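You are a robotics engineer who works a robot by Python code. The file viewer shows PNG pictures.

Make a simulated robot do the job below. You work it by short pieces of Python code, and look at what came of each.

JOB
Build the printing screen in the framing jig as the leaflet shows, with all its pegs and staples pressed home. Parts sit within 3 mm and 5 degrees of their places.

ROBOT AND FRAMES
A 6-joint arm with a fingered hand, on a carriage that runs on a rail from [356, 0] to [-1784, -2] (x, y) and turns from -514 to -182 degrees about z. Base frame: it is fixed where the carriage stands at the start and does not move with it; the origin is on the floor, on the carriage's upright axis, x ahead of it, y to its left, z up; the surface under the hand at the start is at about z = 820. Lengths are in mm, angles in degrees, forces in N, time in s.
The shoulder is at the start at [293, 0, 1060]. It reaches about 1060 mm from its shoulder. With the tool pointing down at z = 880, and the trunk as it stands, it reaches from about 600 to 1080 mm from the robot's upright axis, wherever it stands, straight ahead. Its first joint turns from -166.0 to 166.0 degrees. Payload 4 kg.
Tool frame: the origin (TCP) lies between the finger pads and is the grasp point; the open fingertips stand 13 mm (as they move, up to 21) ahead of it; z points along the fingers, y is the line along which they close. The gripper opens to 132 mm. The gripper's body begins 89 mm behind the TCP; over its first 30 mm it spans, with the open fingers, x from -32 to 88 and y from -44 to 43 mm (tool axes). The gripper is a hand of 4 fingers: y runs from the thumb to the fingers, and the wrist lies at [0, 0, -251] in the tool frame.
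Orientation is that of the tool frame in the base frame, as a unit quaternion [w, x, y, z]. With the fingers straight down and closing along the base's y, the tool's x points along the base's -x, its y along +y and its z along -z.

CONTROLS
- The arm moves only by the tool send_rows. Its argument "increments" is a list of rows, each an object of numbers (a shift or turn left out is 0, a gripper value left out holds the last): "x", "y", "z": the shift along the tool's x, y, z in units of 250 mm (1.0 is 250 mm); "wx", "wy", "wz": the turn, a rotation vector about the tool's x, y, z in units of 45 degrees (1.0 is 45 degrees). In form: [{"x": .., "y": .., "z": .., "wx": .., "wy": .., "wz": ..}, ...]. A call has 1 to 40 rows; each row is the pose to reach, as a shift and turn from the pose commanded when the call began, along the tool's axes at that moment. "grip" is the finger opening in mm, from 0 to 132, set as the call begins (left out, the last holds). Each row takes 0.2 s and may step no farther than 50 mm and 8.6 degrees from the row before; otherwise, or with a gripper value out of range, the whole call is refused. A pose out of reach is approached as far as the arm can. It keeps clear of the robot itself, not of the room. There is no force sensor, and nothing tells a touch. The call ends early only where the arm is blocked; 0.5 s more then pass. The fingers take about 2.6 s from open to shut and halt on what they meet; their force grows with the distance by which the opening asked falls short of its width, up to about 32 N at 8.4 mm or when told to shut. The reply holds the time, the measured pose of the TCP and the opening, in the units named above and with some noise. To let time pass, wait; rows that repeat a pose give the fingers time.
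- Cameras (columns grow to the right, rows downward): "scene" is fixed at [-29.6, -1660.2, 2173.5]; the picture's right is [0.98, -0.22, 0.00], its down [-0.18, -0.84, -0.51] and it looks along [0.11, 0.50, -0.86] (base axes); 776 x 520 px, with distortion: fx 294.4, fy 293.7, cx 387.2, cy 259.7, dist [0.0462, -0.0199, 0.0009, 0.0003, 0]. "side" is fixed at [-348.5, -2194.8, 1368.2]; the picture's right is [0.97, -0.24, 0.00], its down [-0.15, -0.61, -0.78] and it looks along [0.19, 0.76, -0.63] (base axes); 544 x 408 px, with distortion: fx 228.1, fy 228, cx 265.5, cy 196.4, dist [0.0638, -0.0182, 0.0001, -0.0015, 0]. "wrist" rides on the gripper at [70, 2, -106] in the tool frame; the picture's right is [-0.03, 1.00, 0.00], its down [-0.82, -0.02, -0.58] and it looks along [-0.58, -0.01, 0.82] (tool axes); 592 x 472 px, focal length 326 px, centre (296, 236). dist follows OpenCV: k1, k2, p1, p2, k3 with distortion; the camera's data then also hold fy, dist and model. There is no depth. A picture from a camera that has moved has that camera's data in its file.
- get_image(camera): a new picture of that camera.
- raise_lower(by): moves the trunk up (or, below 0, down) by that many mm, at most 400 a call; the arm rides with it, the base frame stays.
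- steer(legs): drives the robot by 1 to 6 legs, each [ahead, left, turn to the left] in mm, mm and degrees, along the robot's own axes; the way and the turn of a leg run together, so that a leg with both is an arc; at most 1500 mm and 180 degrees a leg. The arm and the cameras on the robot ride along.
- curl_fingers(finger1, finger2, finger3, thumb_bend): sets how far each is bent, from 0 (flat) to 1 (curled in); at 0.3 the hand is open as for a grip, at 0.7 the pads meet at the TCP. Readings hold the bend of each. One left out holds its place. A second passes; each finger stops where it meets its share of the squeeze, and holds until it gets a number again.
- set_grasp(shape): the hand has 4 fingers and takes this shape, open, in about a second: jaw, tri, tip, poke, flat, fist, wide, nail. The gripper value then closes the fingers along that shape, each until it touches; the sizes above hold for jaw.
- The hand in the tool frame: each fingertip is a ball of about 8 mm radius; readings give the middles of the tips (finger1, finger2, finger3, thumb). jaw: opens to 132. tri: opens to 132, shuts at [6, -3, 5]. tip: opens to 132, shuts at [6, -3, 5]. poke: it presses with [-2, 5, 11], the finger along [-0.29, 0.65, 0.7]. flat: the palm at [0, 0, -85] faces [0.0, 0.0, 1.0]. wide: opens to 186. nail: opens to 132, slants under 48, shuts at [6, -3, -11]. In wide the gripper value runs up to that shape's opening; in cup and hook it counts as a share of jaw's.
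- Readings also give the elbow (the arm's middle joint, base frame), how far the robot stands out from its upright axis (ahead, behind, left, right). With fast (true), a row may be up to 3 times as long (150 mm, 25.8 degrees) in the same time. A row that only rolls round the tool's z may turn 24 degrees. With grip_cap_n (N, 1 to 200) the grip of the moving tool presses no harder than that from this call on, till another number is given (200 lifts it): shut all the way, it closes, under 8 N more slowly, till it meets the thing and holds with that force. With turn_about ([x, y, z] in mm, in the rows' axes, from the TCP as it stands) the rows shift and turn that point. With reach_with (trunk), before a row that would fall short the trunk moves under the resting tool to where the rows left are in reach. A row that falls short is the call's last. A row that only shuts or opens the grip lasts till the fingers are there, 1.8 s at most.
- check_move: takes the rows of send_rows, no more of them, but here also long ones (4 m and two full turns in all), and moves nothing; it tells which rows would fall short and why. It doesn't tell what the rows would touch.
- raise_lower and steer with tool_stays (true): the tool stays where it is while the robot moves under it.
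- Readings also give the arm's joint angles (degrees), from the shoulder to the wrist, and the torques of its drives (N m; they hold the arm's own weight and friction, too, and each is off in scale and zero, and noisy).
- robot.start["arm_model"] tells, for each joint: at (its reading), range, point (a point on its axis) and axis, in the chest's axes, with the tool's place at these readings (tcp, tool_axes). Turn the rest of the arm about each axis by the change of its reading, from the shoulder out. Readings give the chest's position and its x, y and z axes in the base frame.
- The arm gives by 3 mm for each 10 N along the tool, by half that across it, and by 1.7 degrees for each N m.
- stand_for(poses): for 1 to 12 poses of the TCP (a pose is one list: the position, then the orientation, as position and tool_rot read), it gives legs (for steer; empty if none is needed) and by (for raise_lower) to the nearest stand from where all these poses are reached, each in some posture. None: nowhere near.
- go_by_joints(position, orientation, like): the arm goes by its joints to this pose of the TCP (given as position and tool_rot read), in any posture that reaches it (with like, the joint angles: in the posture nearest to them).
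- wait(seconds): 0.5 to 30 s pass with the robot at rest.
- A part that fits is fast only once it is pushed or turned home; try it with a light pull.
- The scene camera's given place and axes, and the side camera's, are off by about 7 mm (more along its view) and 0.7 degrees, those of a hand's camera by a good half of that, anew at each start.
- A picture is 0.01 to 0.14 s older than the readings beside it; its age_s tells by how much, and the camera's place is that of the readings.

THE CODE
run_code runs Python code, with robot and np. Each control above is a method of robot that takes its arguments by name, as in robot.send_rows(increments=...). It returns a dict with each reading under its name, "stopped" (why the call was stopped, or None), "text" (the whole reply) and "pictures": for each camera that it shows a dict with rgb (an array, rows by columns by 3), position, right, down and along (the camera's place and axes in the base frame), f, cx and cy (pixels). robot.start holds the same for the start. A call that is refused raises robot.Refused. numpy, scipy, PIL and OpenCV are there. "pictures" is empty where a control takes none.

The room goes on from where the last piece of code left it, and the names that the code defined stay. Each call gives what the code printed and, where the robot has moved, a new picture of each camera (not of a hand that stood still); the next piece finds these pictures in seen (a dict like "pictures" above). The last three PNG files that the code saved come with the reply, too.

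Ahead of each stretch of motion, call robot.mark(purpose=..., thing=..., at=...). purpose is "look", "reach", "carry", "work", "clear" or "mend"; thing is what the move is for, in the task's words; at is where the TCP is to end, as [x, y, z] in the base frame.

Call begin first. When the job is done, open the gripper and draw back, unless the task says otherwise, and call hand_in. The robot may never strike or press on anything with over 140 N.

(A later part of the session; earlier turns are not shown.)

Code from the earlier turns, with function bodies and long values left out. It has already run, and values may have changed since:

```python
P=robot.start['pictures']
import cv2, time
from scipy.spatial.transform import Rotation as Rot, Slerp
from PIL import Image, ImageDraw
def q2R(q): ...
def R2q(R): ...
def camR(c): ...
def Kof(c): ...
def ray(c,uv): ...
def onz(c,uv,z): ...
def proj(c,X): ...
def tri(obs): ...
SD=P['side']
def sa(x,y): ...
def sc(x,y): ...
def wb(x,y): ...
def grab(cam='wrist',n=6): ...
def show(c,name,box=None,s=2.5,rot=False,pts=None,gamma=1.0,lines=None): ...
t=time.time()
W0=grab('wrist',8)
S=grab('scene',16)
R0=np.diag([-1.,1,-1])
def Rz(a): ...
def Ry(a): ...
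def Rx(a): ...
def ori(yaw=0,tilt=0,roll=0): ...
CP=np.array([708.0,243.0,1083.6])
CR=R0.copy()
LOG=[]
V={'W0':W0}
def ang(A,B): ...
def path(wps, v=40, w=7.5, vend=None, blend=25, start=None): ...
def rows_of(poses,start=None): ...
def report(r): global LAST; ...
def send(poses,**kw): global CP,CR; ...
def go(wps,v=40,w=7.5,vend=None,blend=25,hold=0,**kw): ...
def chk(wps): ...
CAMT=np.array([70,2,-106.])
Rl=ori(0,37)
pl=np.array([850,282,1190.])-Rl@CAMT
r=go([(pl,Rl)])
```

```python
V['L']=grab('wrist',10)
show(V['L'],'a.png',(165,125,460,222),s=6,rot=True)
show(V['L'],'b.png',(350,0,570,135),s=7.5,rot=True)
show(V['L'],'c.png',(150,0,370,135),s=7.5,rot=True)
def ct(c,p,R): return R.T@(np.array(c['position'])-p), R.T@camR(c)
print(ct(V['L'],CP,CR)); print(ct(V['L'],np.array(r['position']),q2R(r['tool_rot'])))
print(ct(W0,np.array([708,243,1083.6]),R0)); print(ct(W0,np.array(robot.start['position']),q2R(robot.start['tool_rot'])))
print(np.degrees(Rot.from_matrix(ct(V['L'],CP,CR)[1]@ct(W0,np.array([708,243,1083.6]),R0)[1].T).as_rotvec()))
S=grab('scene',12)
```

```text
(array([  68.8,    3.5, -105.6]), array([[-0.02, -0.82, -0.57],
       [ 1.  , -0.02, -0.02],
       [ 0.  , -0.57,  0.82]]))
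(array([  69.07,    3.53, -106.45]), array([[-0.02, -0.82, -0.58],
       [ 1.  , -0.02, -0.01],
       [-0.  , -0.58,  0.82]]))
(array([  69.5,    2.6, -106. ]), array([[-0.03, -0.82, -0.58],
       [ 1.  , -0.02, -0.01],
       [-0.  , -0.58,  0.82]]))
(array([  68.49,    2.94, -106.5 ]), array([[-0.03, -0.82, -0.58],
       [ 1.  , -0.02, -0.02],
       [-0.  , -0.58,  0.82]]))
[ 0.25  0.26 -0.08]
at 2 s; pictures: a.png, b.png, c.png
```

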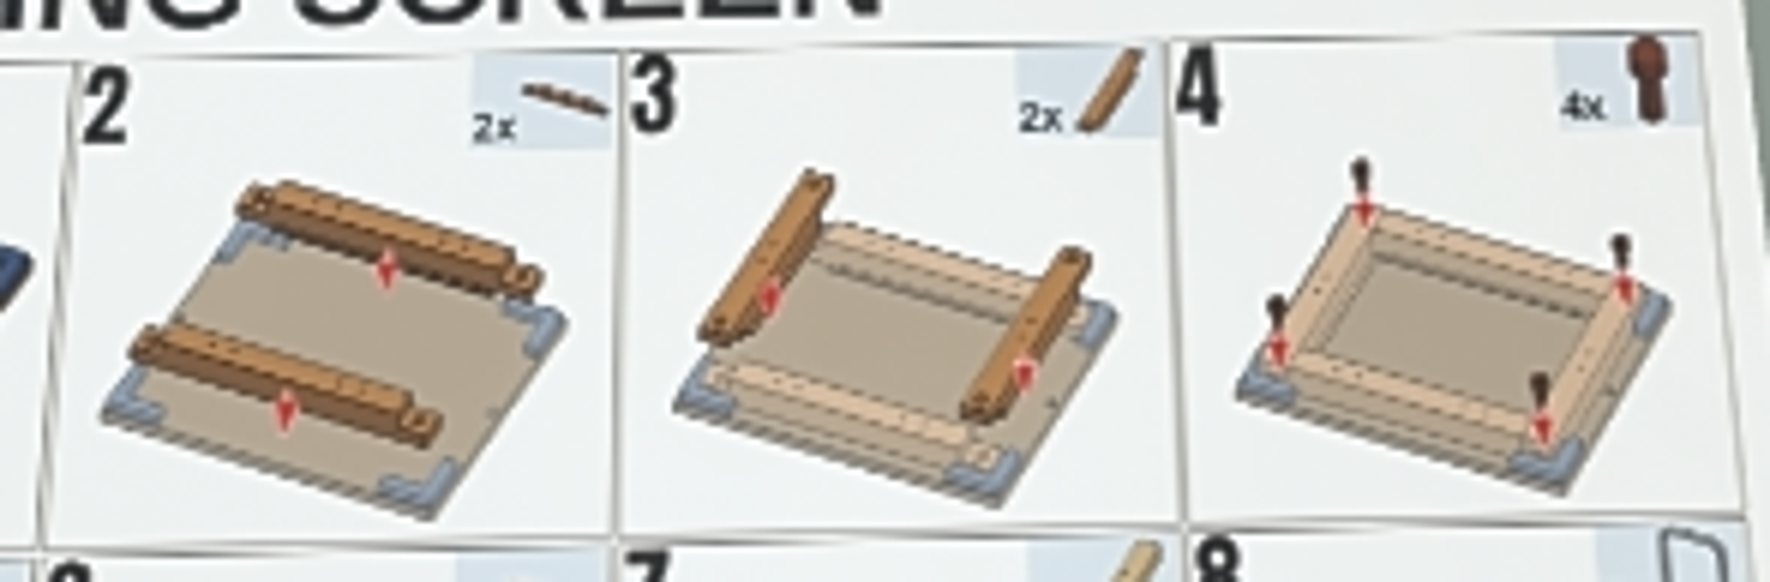

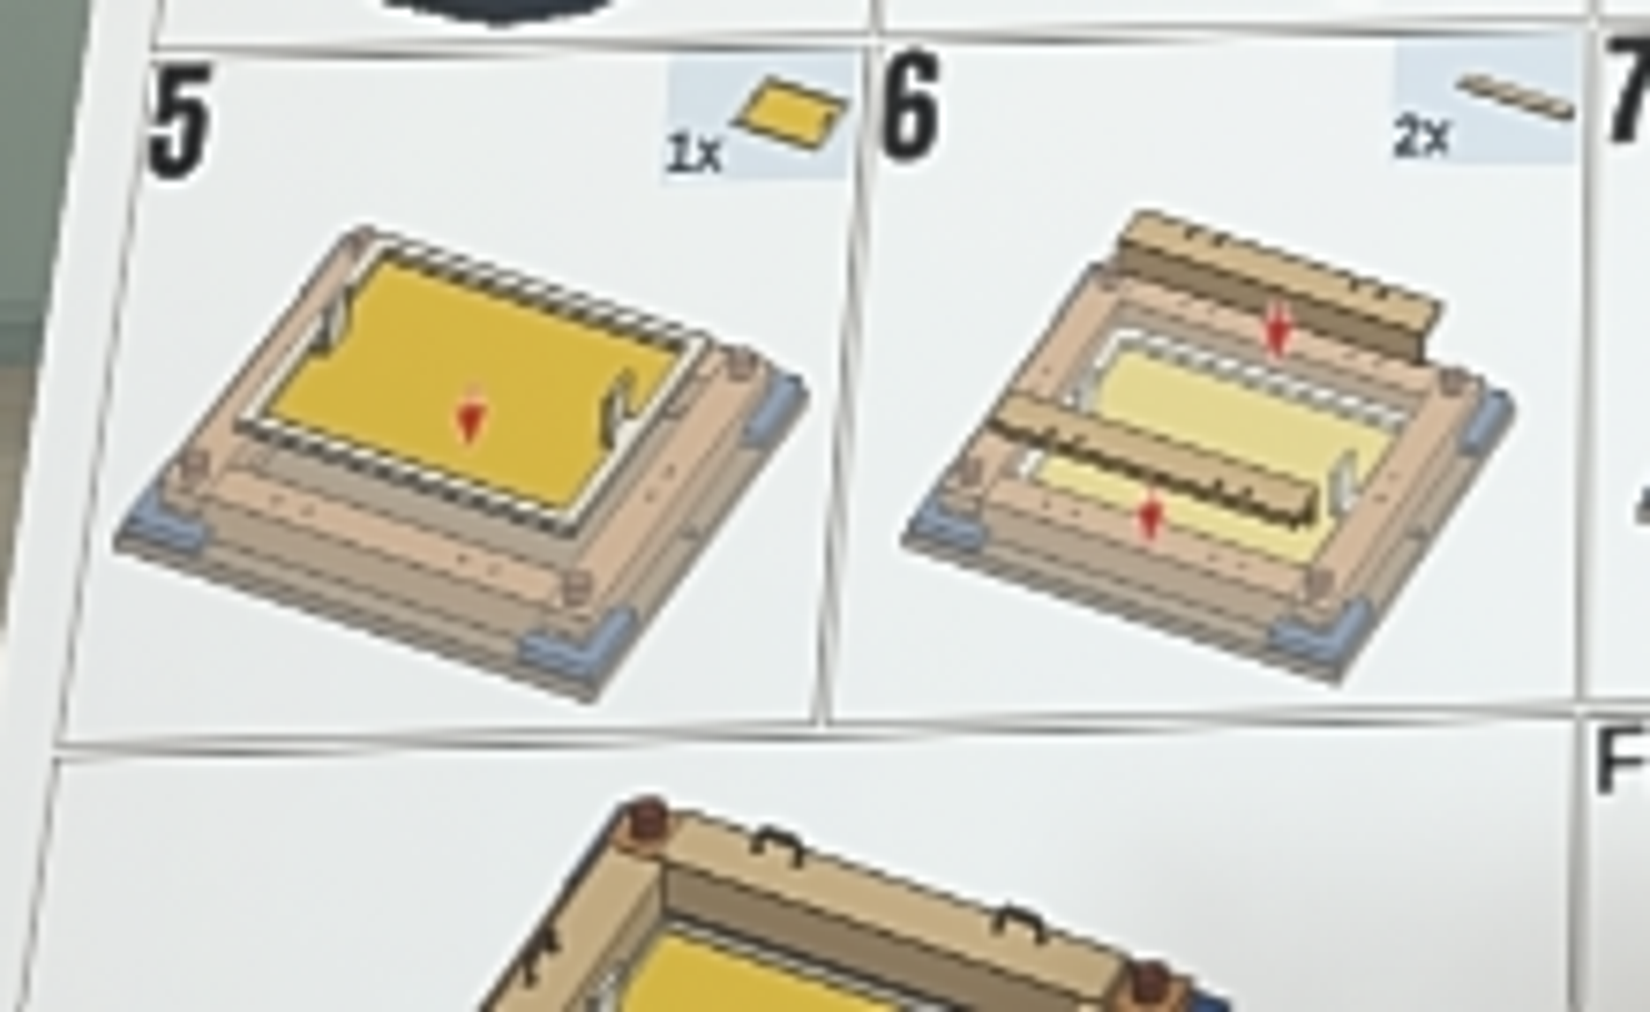

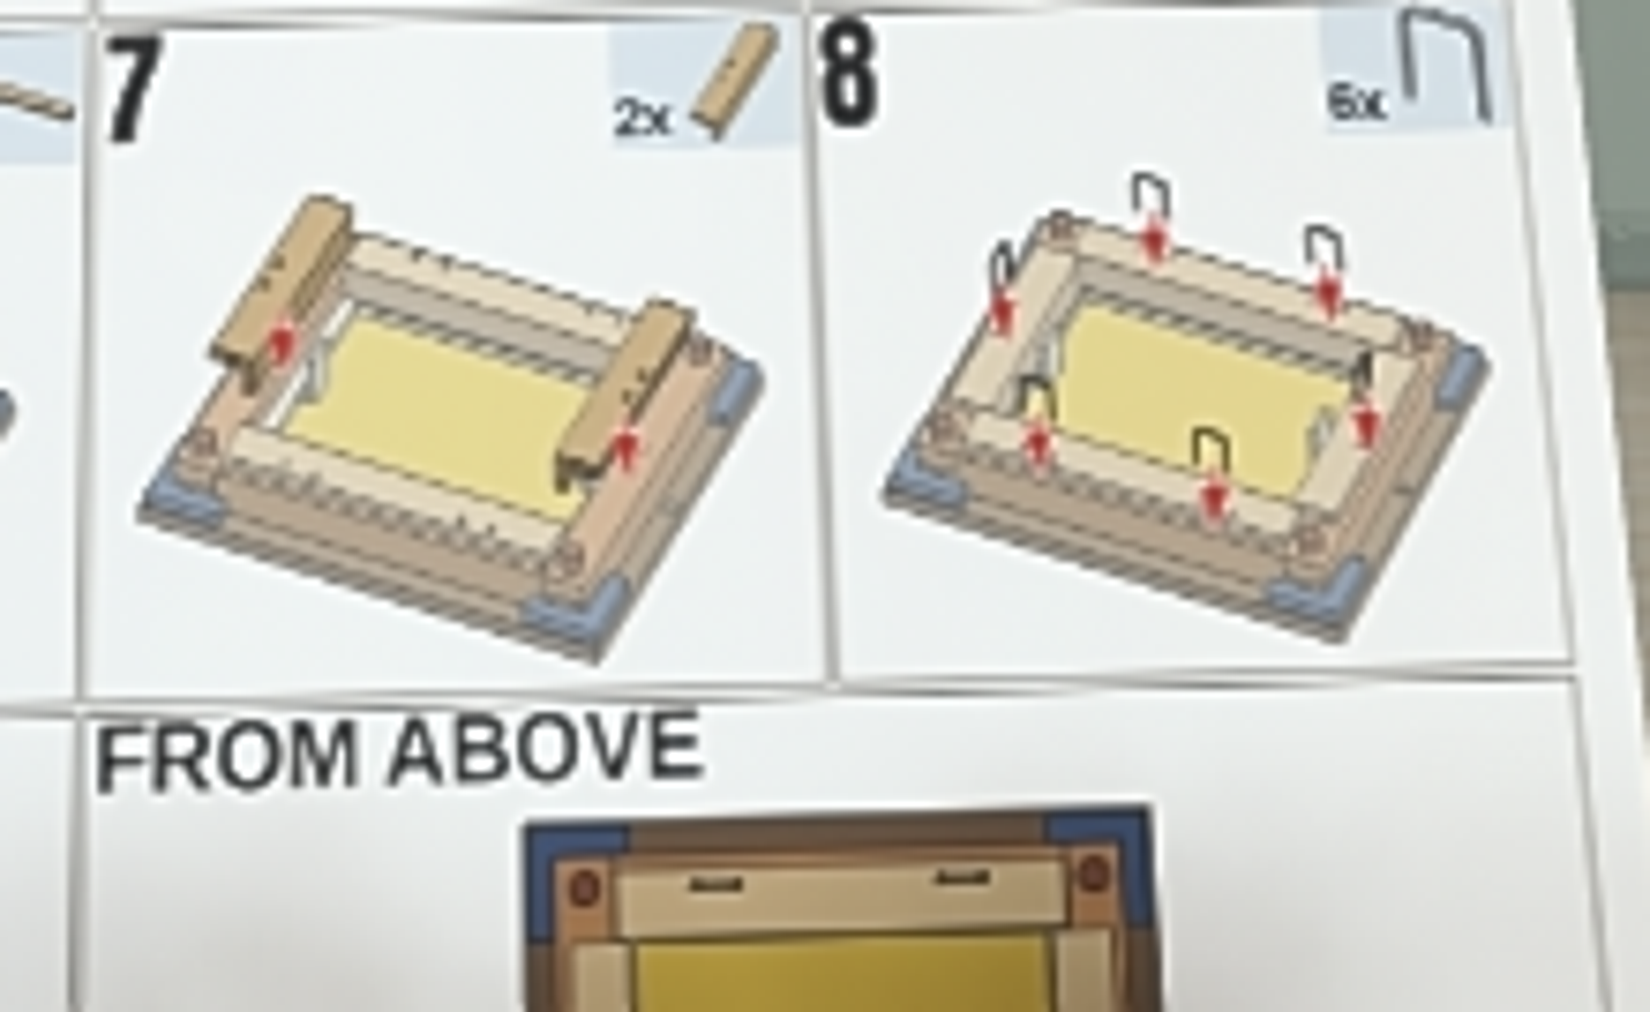

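```python
print(tri([(P['scene'],sa(140,985)),(P['side'],sc(195,675))]))
print(tri([(P['scene'],sa(372,1010)),(P['side'],sc(437,745))]))
q0=R2q(R0)
poses=[[995,452,850]+q0,[995,452,950]+q0,[907,522,930]+q0,[1070,-30,850]+q0,[720,-150,840]+q0,[665,195,860]+q0,[905,345,850]+R2q(ori(90)),[665,345,850]+R2q(ori(-90))]
print(robot.stand_for(poses=[[float(x) for x in p] for p in poses]))
show(S,'a.png',(280,100,540,300),s=5)
```

```text
(array([ 368.33, -218.89,  888.19]), [array([0.17, 0.04]), array([-0.13, -0.02])])
(array([ 606.64, -224.16,  814.84]), [array([1.91, 0.47]), array([-1.49, -0.21])])
{'stopped': None, 'text': 'legs: [[359.2, 0.4, 0.0], [0.0, 0.0, 30.0]]\nby: -300.0', 'legs': [[359.2, 0.4, 0.0], [0.0, 0.0, 30.0]], 'by': -300.0, 'pictures': {}}
at 2 s; pictures: scene, wrist, side, a.png
```

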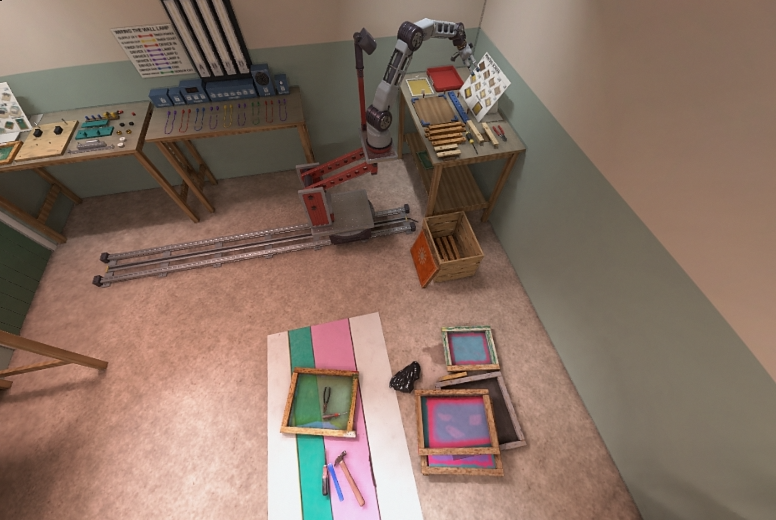

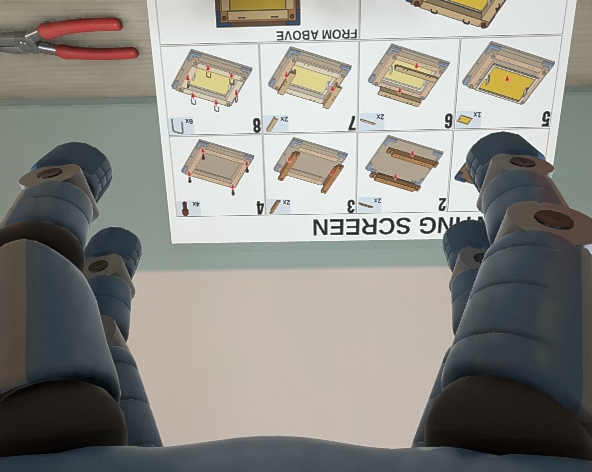

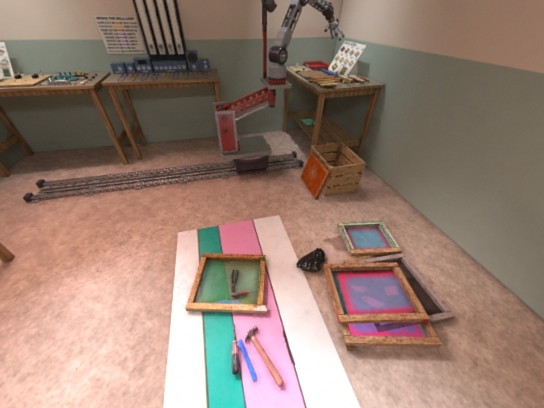

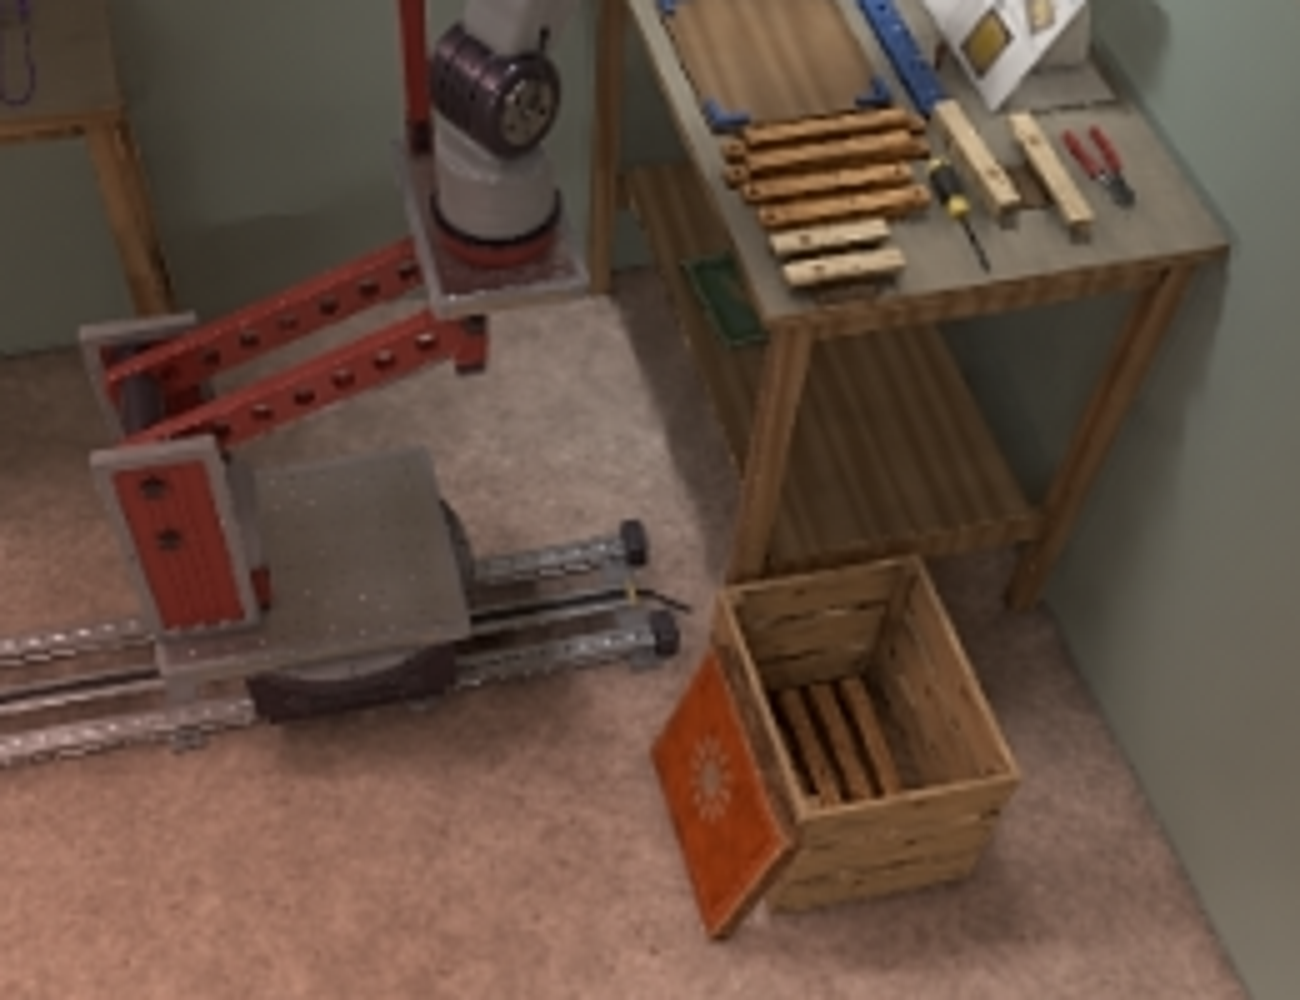

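```python
for adv in (90,):
  for p,y in [([995,452,850],0),([995,452,950],0),([907,522,930],0),([1070,-30,850],-90),([1070,-30,950],-90),([720,-150,840],0),([720,-110,840],0),([665,195,860],0),([905,345,850],90),([665,345,850],-90),([800,495,850],-179),([640+adv,60,1040],0)]:
    t=robot.check_move(increments=rows_of([(np.array([800-adv,250,1000.]),ori(y/2)),(np.array(p,float)-[adv,0,0],ori(y))]))['text']
    print(adv,p,y,t.split('fingertips')[0].strip()[:300])
```

```text
90 [995, 452, 850] 0 every row is in reach
90 [995, 452, 950] 0 every row is in reach
90 [907, 522, 930] 0 every row is in reach
90 [1070, -30, 850] -90 every row is in reach
90 [1070, -30, 950] -90 every row is in reach
90 [720, -150, 840] 0 every row is in reach
90 [720, -110, 840] 0 every row is in reach
90 [665, 195, 860] 0 every row is in reach
90 [905, 345, 850] 90 every row is in reach
90 [665, 345, 850] -90 every row is in reach
90 [800, 495, 850] -179 every row is in reach
90 [730, 60, 1040] 0 every row is in reach
at 2 s; pictures: scene, wrist, side
```

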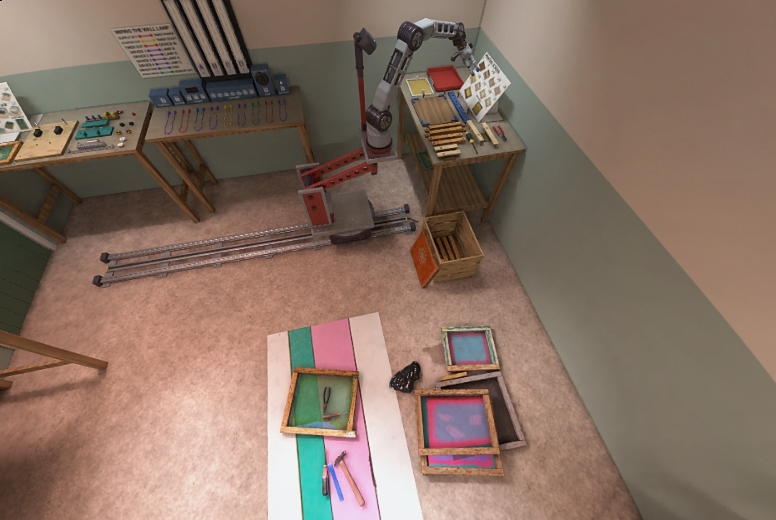

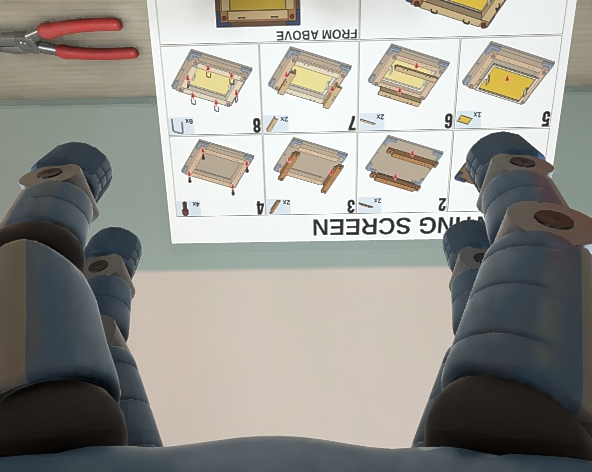

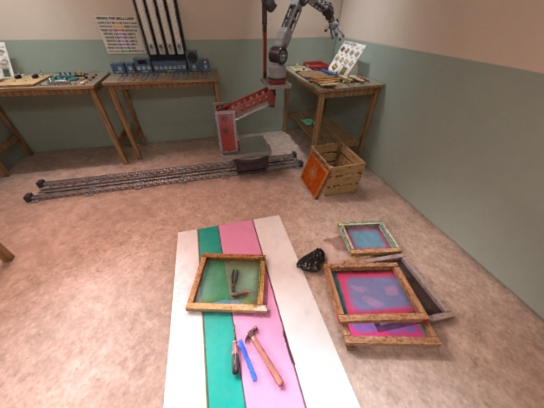

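```python
def snap(name,n=4):
    c=grab('wrist',n); c['CP']=CP.copy(); c['CR']=CR.copy(); c['r']=LAST; V[name]=c
    a,b=ct(c,CP,CR); print(name,'cam in cmd tool',a,np.degrees(Rot.from_matrix(b@ct(W0,np.array([708,243,1083.6]),R0)[1].T).as_rotvec()))
    return c
W0['CP']=np.array([708,243,1083.6]);W0['CR']=R0;W0['r']=robot.start
V['L']['CP']=CP.copy();V['L']['CR']=CR.copy();V['L']['r']=LAST
robot.mark(purpose='reach',thing='first long frame bar',at=[725,40,1030])
r=go([([635,40,1030],R0)])
snap('A')
r=robot.steer(legs=[[90,0,0]]); print(r['text'])
CP=CP+[r['chest position'][0]-293.5,r['chest position'][1]+0.1,0]; report(r)
snap('B')
show(V['A'],'a.png',rot=True);show(V['B'],'b.png',rot=True)
```

```text
t 5.8 cmd [ 635.   40. 1030.] meas-cmd [-1.5 -0.6 -0.9] rot [0.11 0.23 0.  ] grip 131.9 stopped None
  joints [-6.6, -2.0, 0.0, 130.8, 0.3, 51.3, -83.5] torq [0.54, -9.81, -1.06, -8.2, -0.15, 0.01, -0.01]
A cam in cmd tool [  71.5    1.6 -105.8] [-0.2   0.08 -0.03]
clock: 7.1
position: [725.8, 40.6, 1029.7]
tool_rot: [-0.003, 0.0, 1.0, 0.001]
gripper_width: 131.9
shape: jaw
bend: [0.3, 0.3, 0.3, 0.3]
fingertips: [[17.6, 75.1, 4.8], [-18.2, 73.8, 5.0], [-17.6, -73.6, 4.8], [18.3, -74.4, 4.4]]
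joint angles: [-6.6, -2.0, 0.0, 130.7, 0.2, 51.5, -83.5]
joint torques: [0.25, -9.78, -1.09, -7.65, -0.26, -0.09, 0.0]
elbow: [409.2, 1.8, 1486.4]
trunk travel left (down, up): [-375.0, 253.0]
robot x, y, heading: [90.2, 2.0, 0.1]
stands out: [687.0, 2105.0, 250.0, 238.0]
chest position: [383.0, 0.2, 1059.6]
chest axes: [[1.0, 0.0, 0.0], [0.0, 1.0, 0.0], [0.0, 0.0, 1.0]]
t 7.1 cmd [ 724.5   40.3 1030. ] meas-cmd [ 1.3  0.3 -0.3] rot [0.11 0.34 0.  ] grip 131.9 stopped None
  joints [-6.6, -2.0, 0.0, 130.7, 0.2, 51.5, -83.5] torq [0.25, -9.78, -1.09, -7.65, -0.26, -0.09, 0.0]
B cam in cmd tool [  69.6    1.4 -107.4] [-0.19  0.14  0.1 ]
at 7 s; pictures: scene, wrist, side, a.png, b.png
```

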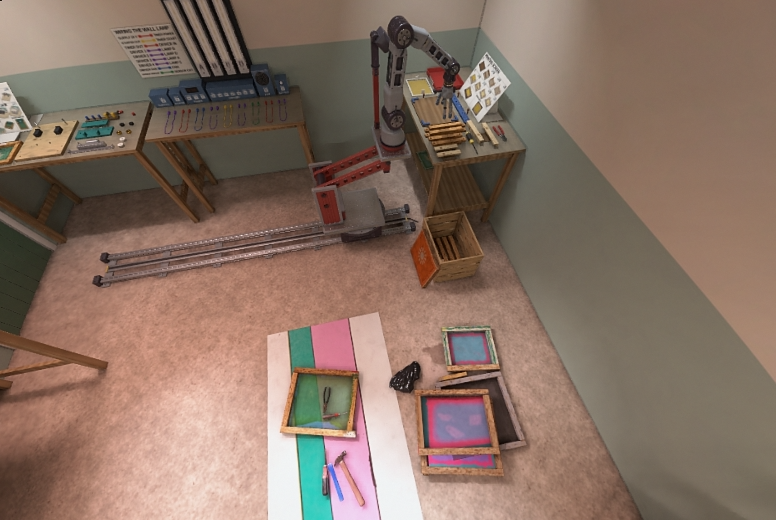

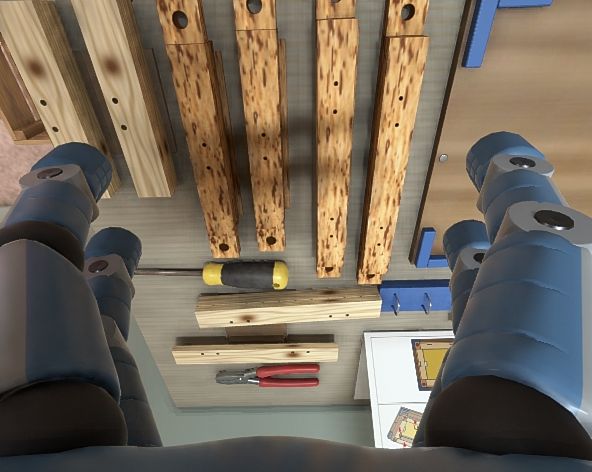

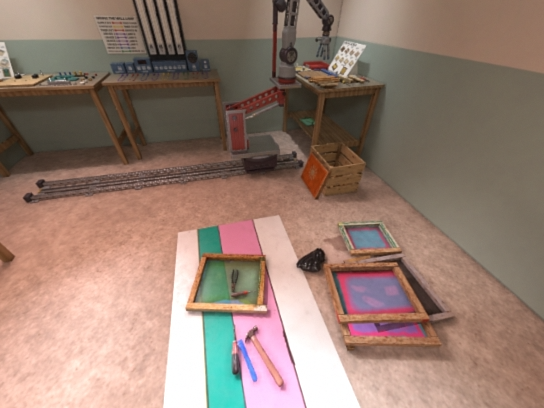

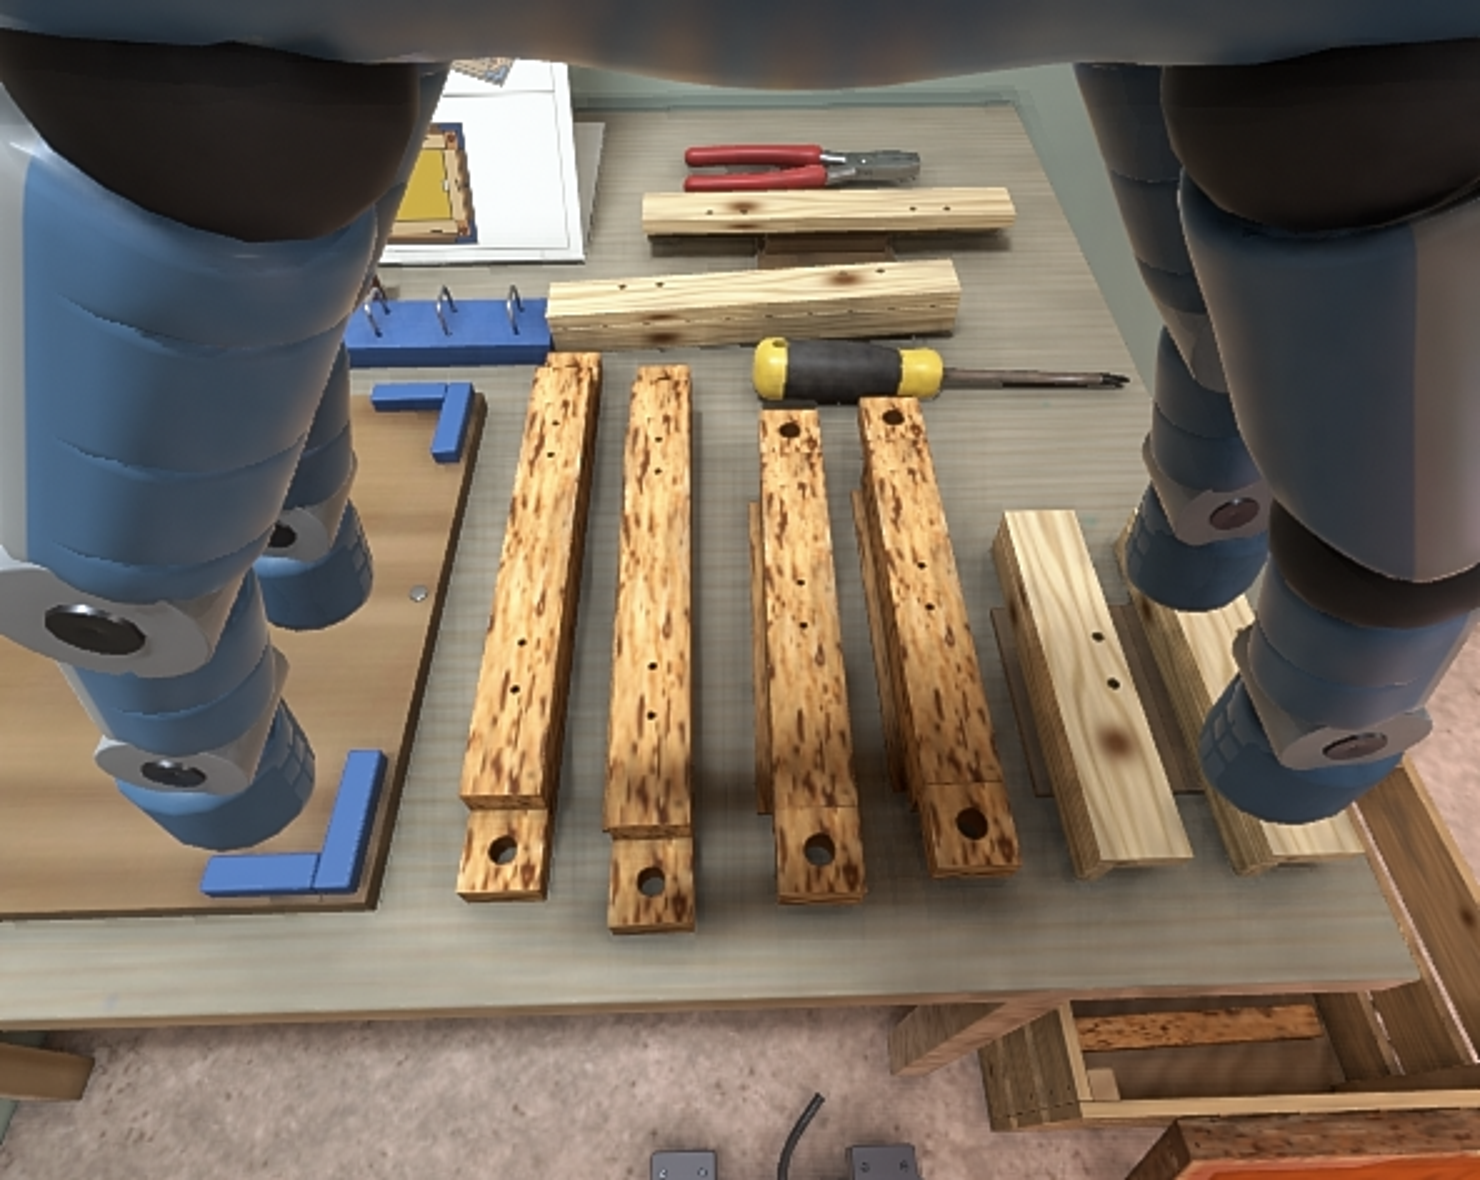

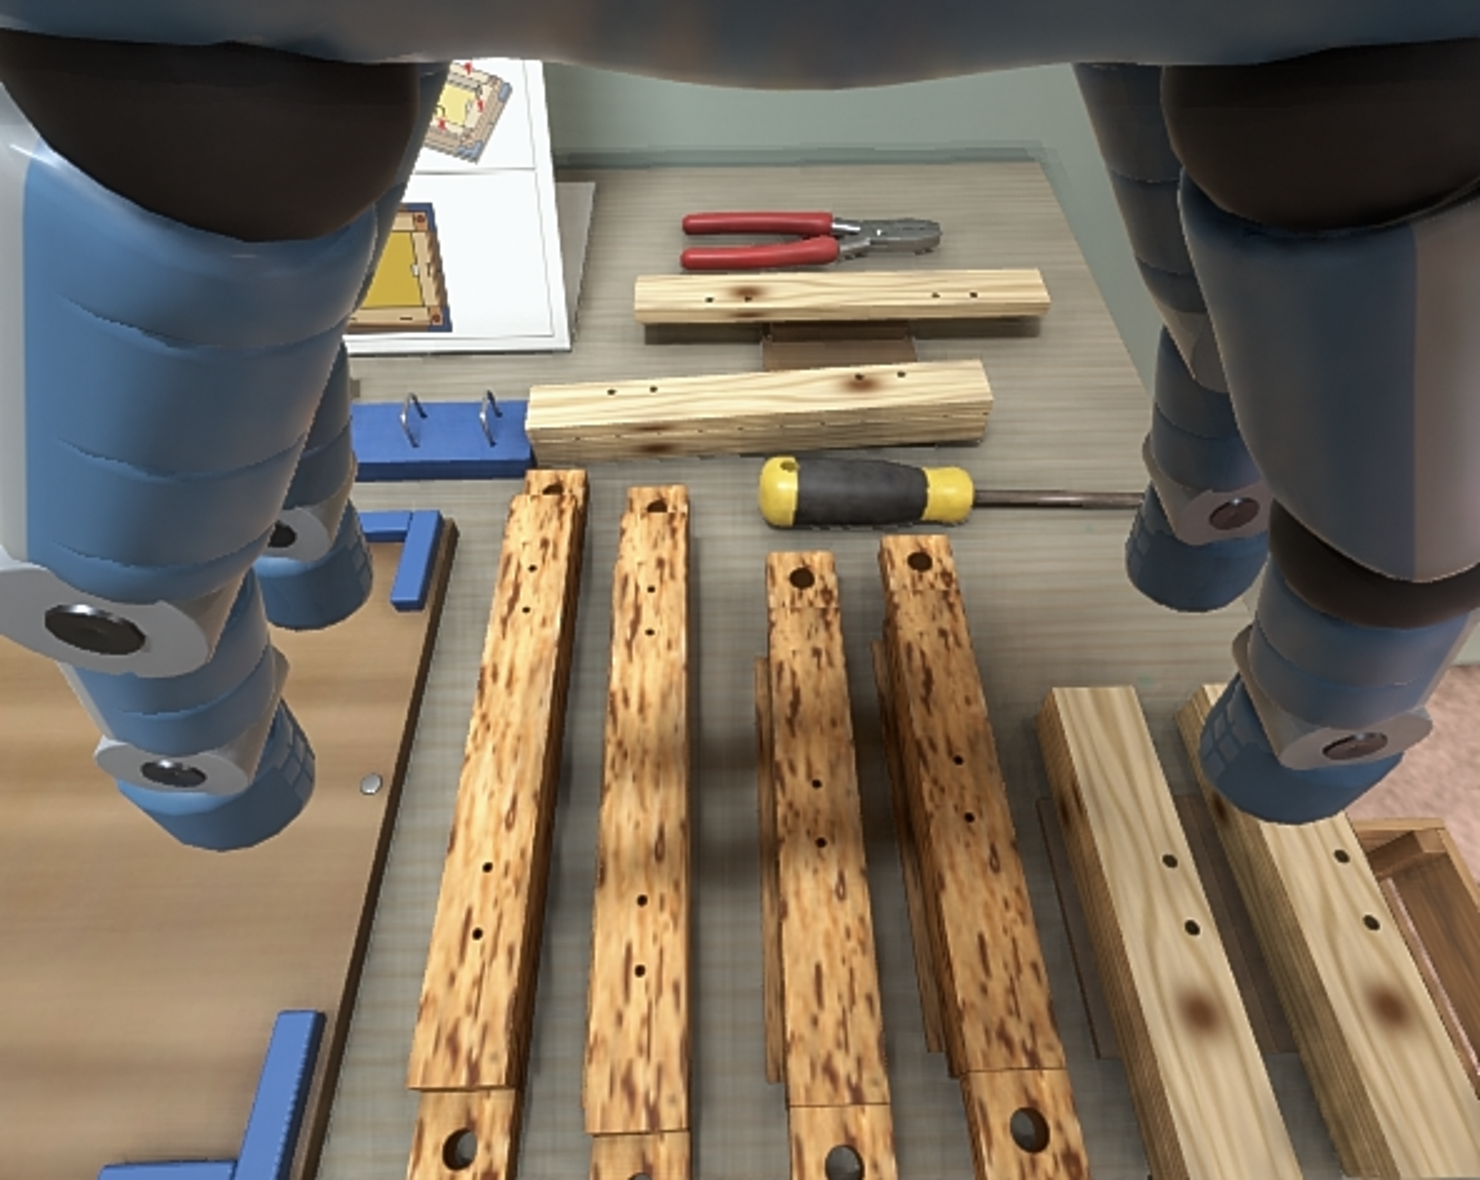

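```python
from scipy.optimize import least_squares
from scipy import ndimage as ndi
FULL=(0,0,592,472)
def px(x,y,box=FULL,s=2.5,rot=True):
    if rot: return np.array([box[2]-x/s-.5,box[3]-y/s-.5])
    return np.array([box[0]+x/s-.5,box[1]+y/s-.5])
def blob(c,uv,r=3.0,sign=1):
    g=c['rgb']@[.5,.4,.1]*sign; uv=np.array(uv,float)
    for it in range(4):
        gx,gy=np.meshgrid(np.arange(-r,r+.01,.25),np.arange(-r,r+.01,.25))
        a=ndi.map_coordinates(g,[uv[1]+gy,uv[0]+gx],order=1,mode='nearest'); m=gx**2+gy**2<=r*r
        lo=a[m].min(); hi=np.percentile(a[m&(gx**2+gy**2>(.75*r)**2)],50)
        w=np.clip((lo+.55*(hi-lo))-a,0,None)*m; w=np.minimum(w,.3*(hi-lo))
        lab,n=ndi.label(w>0)
        if n==0: break
        k=np.argmax([ (w*(lab==j+1)*np.exp(-(gx**2+gy**2)/r**2*2)).sum() for j in range(n)])+1
        w=w*(lab==k)
        uv=uv+[(w*gx).sum()/w.sum(),(w*gy).sum()/w.sum()]
    return uv
OBS={}
def add(v,name,xy,r=None,box=FULL,s=2.5,rot=True,sig=None):
    uv=px(*xy,box,s,rot)
    if r: 
        u2=blob(V[v],uv,r)
        if np.linalg.norm(u2-uv)>1.5: print('far',v,name,u2-uv)
        uv=u2
    OBS[(v,name)]=(uv,sig or (0.2 if r else 0.5))
D={'A':dict(B1a=(515,689),B1b=(521,642),B1c=(550,455),B1d=(555,423),B2a=(651,715),B2b=(653,666),B2c=(657,471),B2d=(658,439),B3a=(803,625),B3b=(800,582),B4a=(929,607),B4b=(921,565),S1a=(1113,683),S1b=(1098,636),L1a=(622,287),L1b=(659,284),L1d=(880,270),L2a=(709,212),L2c=(912,208),L2d=(946,208)),
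'B':dict(B1a=(477,933),B1b=(487,867),B1c=(526,609),B1d=(532,568),B2a=(640,971),B2b=(642,900),B2c=(649,632),B2d=(651,589),B3a=(821,842),B3b=(816,784),B4a=(969,817),B4b=(958,760),S1a=(1192,928),S1b=(1170,861),S2a=(1371,922),S2b=(1341,856),L1a=(611,392),L1b=(653,389),L1d=(901,374),L2a=(709,299),L2c=(935,295),L2d=(973,294)),
'W0':dict(B1a=(1024,907),B1b=(1012,853),B1c=(964,634),B1d=(956,597),B2a=(1170,937),B2b=(1151,881),B2c=(1078,654),B2d=(1065,617),B3a=(1284,833),B4a=(1401,813),L1a=(967,437),L1b=(1003,435),L2a=(1026,352))}
for v in D:
    for n,xy in D[v].items(): add(v,n,xy,4 if n[0]=='S' else 3)
D={'A':dict(B1N=(502,850),B2N=(651,881),B3N=(818,849),B3F=(790,429),B4N=(971,823),B4F=(892,417),scr=(419,594)),
'B':dict(B1N=(459,1150),B3N=(843,1163),B3F=(802,577),B4N=(1029,1130),B4F=(919,561),scr=(371,784)),
'W0':dict(B1N=(1049,1081),B1F=(932,526),B2N=(1206,1116),B2F=(1029,542),B3N=(1389,1094),scr=(862,783))}
for v in D:
    for n,xy in D[v].items(): add(v,n,xy)
# nominal mount
ms=[ct(c,np.array(c['r']['position']),q2R(c['r']['tool_rot'])) for c in V.values()]+[ct(c,c['CP'],c['CR']) for c in V.values()]
HT0=np.mean([m[0] for m in ms],0); HR0=Rot.from_matrix([m[1] for m in ms]).mean().as_matrix(); print(HT0,HR0*100)
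HE=[HT0.copy(),HR0.copy()]
rv=lambda w: Rot.from_rotvec(np.radians(w)).as_matrix()
lg=lambda R: np.degrees(Rot.from_matrix(R).as_rotvec())
def prior_pose(c):
    Rc=camR(c)@HR0.T; pc=np.array(c['position'])-c['CR']@HT0
    ps=[np.array(c['r']['position']),pc]; Rs=[q2R(c['r']['tool_rot']),Rc]
    if not c.get('load'): ps.append(c['CP']);Rs.append(c['CR'])
    return np.mean(ps,0),Rot.from_matrix(Rs).mean().as_matrix()
def mkcam(c,p,R,he=None):
    he=he or HE; Rc=R@he[1]
    d=dict(c); d.update(position=p+R@he[0],right=Rc[:,0],down=Rc[:,1],along=Rc[:,2],tp=p,tR=R); return d
C={};PT={}
def BA(extra=None,verbose=True,sp=0.5,sr=0.12):
    global HE
    cnt={}
    for v,n in OBS: cnt[n]=cnt.get(n,0)+1
    names=[n for n in cnt if cnt[n]>1]; ob=[(v,n) for v,n in OBS if n in names]
    vs=sorted({v for v,n in ob}); pri={v:prior_pose(V[v]) for v in vs}
    c0={v:mkcam(V[v],*pri[v]) for v in vs}
    X0=np.array([tri([(c0[v],OBS[(v,m)][0]) for v,m in ob if m==n])[0] for n in names])
    vi=np.array([vs.index(v) for v,n in ob]);ni=np.array([names.index(n) for v,n in ob])
    UV=np.array([OBS[o][0] for o in ob]);SG=np.array([OBS[o][1] for o in ob]); nv=len(vs)
    Pp=np.array([pri[v][0] for v in vs]);PR=np.array([pri[v][1] for v in vs])
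    def un(x):
        he=[HT0+x[:3],rv(x[3:6])@HR0]; d=x[6:6+6*nv].reshape(nv,6)
        return he,Pp+d[:,:3],rv(d[:,3:])@PR,x[6+6*nv:].reshape(-1,3),d
    def rp(x):
        he,p,R,X,d=un(x); cp=p+R@he[0]; cR=R@he[1]
        Y=np.einsum('nij,ni->nj',cR[vi],X[ni]-cp[vi])
        return Y[:,:2]/Y[:,2:]*326.2+[296,236]-UV
    def f(x):
        he,p,R,X,d=un(x); e=rp(x)/SG[:,None]; e=e/(1+(e/3)**2)**.25
        out=[e.ravel(),x[:3]/2.5,x[3:6]/0.3,(d[:,:3]/sp).ravel(),(d[:,3:]/sr).ravel()]
        if extra: out.append(np.array(extra(dict(zip(names,X)),he),float))
        return np.concatenate(out)
    s=least_squares(f,np.r_[np.zeros(6+6*nv),X0.ravel()],method='lm')
    he,p,R,X,d=un(s.x); HE=he; e=rp(s.x)
    for i,v in enumerate(vs): C[v]=mkcam(V[v],p[i],R[i])
    PT.update(dict(zip(names,X)))
    sd=np.sqrt(np.diag(np.linalg.inv(s.jac.T@s.jac)))
    print('HE delta',s.x[:6],'sd',sd[:6],'rms',np.sqrt((e**2).mean()))
    if verbose:
        for i,v in enumerate(vs): print(v,d[i],'vs cmd',p[i]-V[v]['CP'],lg(R[i]@V[v]['CR'].T))
    for o,ee,sg in zip(ob,e,SG):
        if np.linalg.norm(ee)>3.5*sg: print('  out',o,ee)
BA()
for n in PT: print(n,PT[n])
```

```text
[  69.87    2.41 -106.43] [[ -2.56 -81.58 -57.77]
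 [ 99.97  -2.16  -1.39]
 [ -0.11 -57.79  81.61]]
HE delta [-0.01  0.01  0.01  0.09 -0.1  -0.14] sd [2.5  2.5  2.5  0.2  0.25 0.17] rms 0.12516845487319217
A [-0.27  0.31  0.18  0.03 -0.    0.  ] vs cmd [-1.31 -0.16 -0.33] [0.12 0.09 0.01]
B [ 0.29 -0.18 -0.21 -0.01 -0.01 -0.01] vs cmd [ 0.81 -0.42  0.01] [ 0.07  0.14 -0.03]
W0 [-0.02 -0.13  0.03 -0.03 -0.    0.03] vs cmd [-0.23 -0.13 -0.28] [-0.05 -0.    0.07]
B1a [720.73 127.94 848.43]
B1b [742.61 127.97 848.35]
B1c [850.88 128.27 847.83]
B1d [873.03 128.27 847.83]
B2a [708.14  73.3  848.41]
B2b [730.16  73.56 848.29]
B2c [838.19  75.19 848.11]
B2d [860.22  75.52 847.97]
B3a [748.47  11.1  848.15]
B3b [770.1   10.99 848.85]
B4a [756.33 -43.2  848.19]
B4b [778.06 -42.95 848.93]
S1a [ 716.29 -109.25  850.96]
S1b [ 738.32 -109.32  850.8 ]
L1a [988.56 101.35 846.92]
L1b [989.58  79.31 847.33]
L1d [991.7  -50.65 852.73]
L2a [1062.42   49.55  849.38]
L2c [1061.65  -80.48  850.55]
L2d [1064.08 -103.32  848.88]
B1N [661.74 128.03 833.74]
B2N [649.71  72.46 832.39]
B3N [654.97  12.31 848.3 ]
B3F [864.11   9.97 849.68]
B4N [662.13 -42.71 850.08]
B4F [871.74 -42.27 849.43]
scr [782.07 184.57 829.39]
at 7 s; pictures: none, as the robot has not moved
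```

```python
def orthoarr(c,z,x0,x1,y0,y1,s):
    xs=x1-(np.arange(int((x1-x0)*s))+.5)/s; ys=y1-(np.arange(int((y1-y0)*s))+.5)/s
    X,Y=np.meshgrid(xs,ys,indexing='ij'); Pw=np.stack([X,Y,np.full_like(X,z)],-1)
    Q=(Pw-np.array(c['position']))@camR(c)
    u=(Q[...,0]/Q[...,2]*c['f']+c['cx']).astype(np.float32);v=(Q[...,1]/Q[...,2]*c['f']+c['cy']).astype(np.float32)
    return np.clip(cv2.remap(c['rgb'].astype(np.float32),u,v,cv2.INTER_CUBIC),0,255)
def ortho(c,z,x0,x1,y0,y1,s=4,name=None,g=10,pts=None,gamma=1,polys=None):
    a=orthoarr(c,z,x0,x1,y0,y1,s); a=255*(a/255)**gamma
    im=Image.fromarray(a.astype(np.uint8)); d=ImageDraw.Draw(im)
    for x in range(int(np.ceil(x0/g))*g,int(x1)+1,g):
        d.text((0,(x1-x)*s-5),str(x),fill=(255,255,0))
        for y in range(int(np.ceil(y0/g))*g,int(y1)+1,g):
            u,v=(y1-y)*s,(x1-x)*s; d.line([u-1,v,u+1,v],fill=(0,255,255));d.line([u,v-1,u,v+1],fill=(0,255,255))
    for y in range(int(np.ceil(y0/g))*g,int(y1)+1,g): d.text(((y1-y)*s-9,0),str(y),fill=(255,255,0))
    if pts is not None:
        for p in pts:
            u,v=(y1-p[1])*s,(x1-p[0])*s; d.line([u-5,v,u+5,v],fill=(255,0,255));d.line([u,v-5,u,v+5],fill=(255,0,255))
    for L in polys or []:
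        d.line([((y1-p[1])*s,(x1-p[0])*s) for p in L],fill=(0,255,0))
    if name: im.save(name)
    return im
def hcat(ims,name):
    W=sum(i.width+6 for i in ims);H=max(i.height for i in ims);o=Image.new('RGB',(W,H));x=0
    for i in ims: o.paste(i,(x,0));x+=i.width+6
    o.save(name)
def vcat(ims,name):
    H=sum(i.height+6 for i in ims);W=max(i.width for i in ims);o=Image.new('RGB',(W,H));x=0
    for i in ims: o.paste(i,(0,x));x+=i.height+6
    o.save(name)
ortho(C['B'],848.3,630,960,-140,230,4,'a.png')
ortho(C['A'],848.3,620,800,-190,230,4,'b.png')
ortho(C['W0'],836,620,1010,100,540,3.5,'c.png')
```

```text
at 7 s; pictures: a.png, b.png, c.png
```

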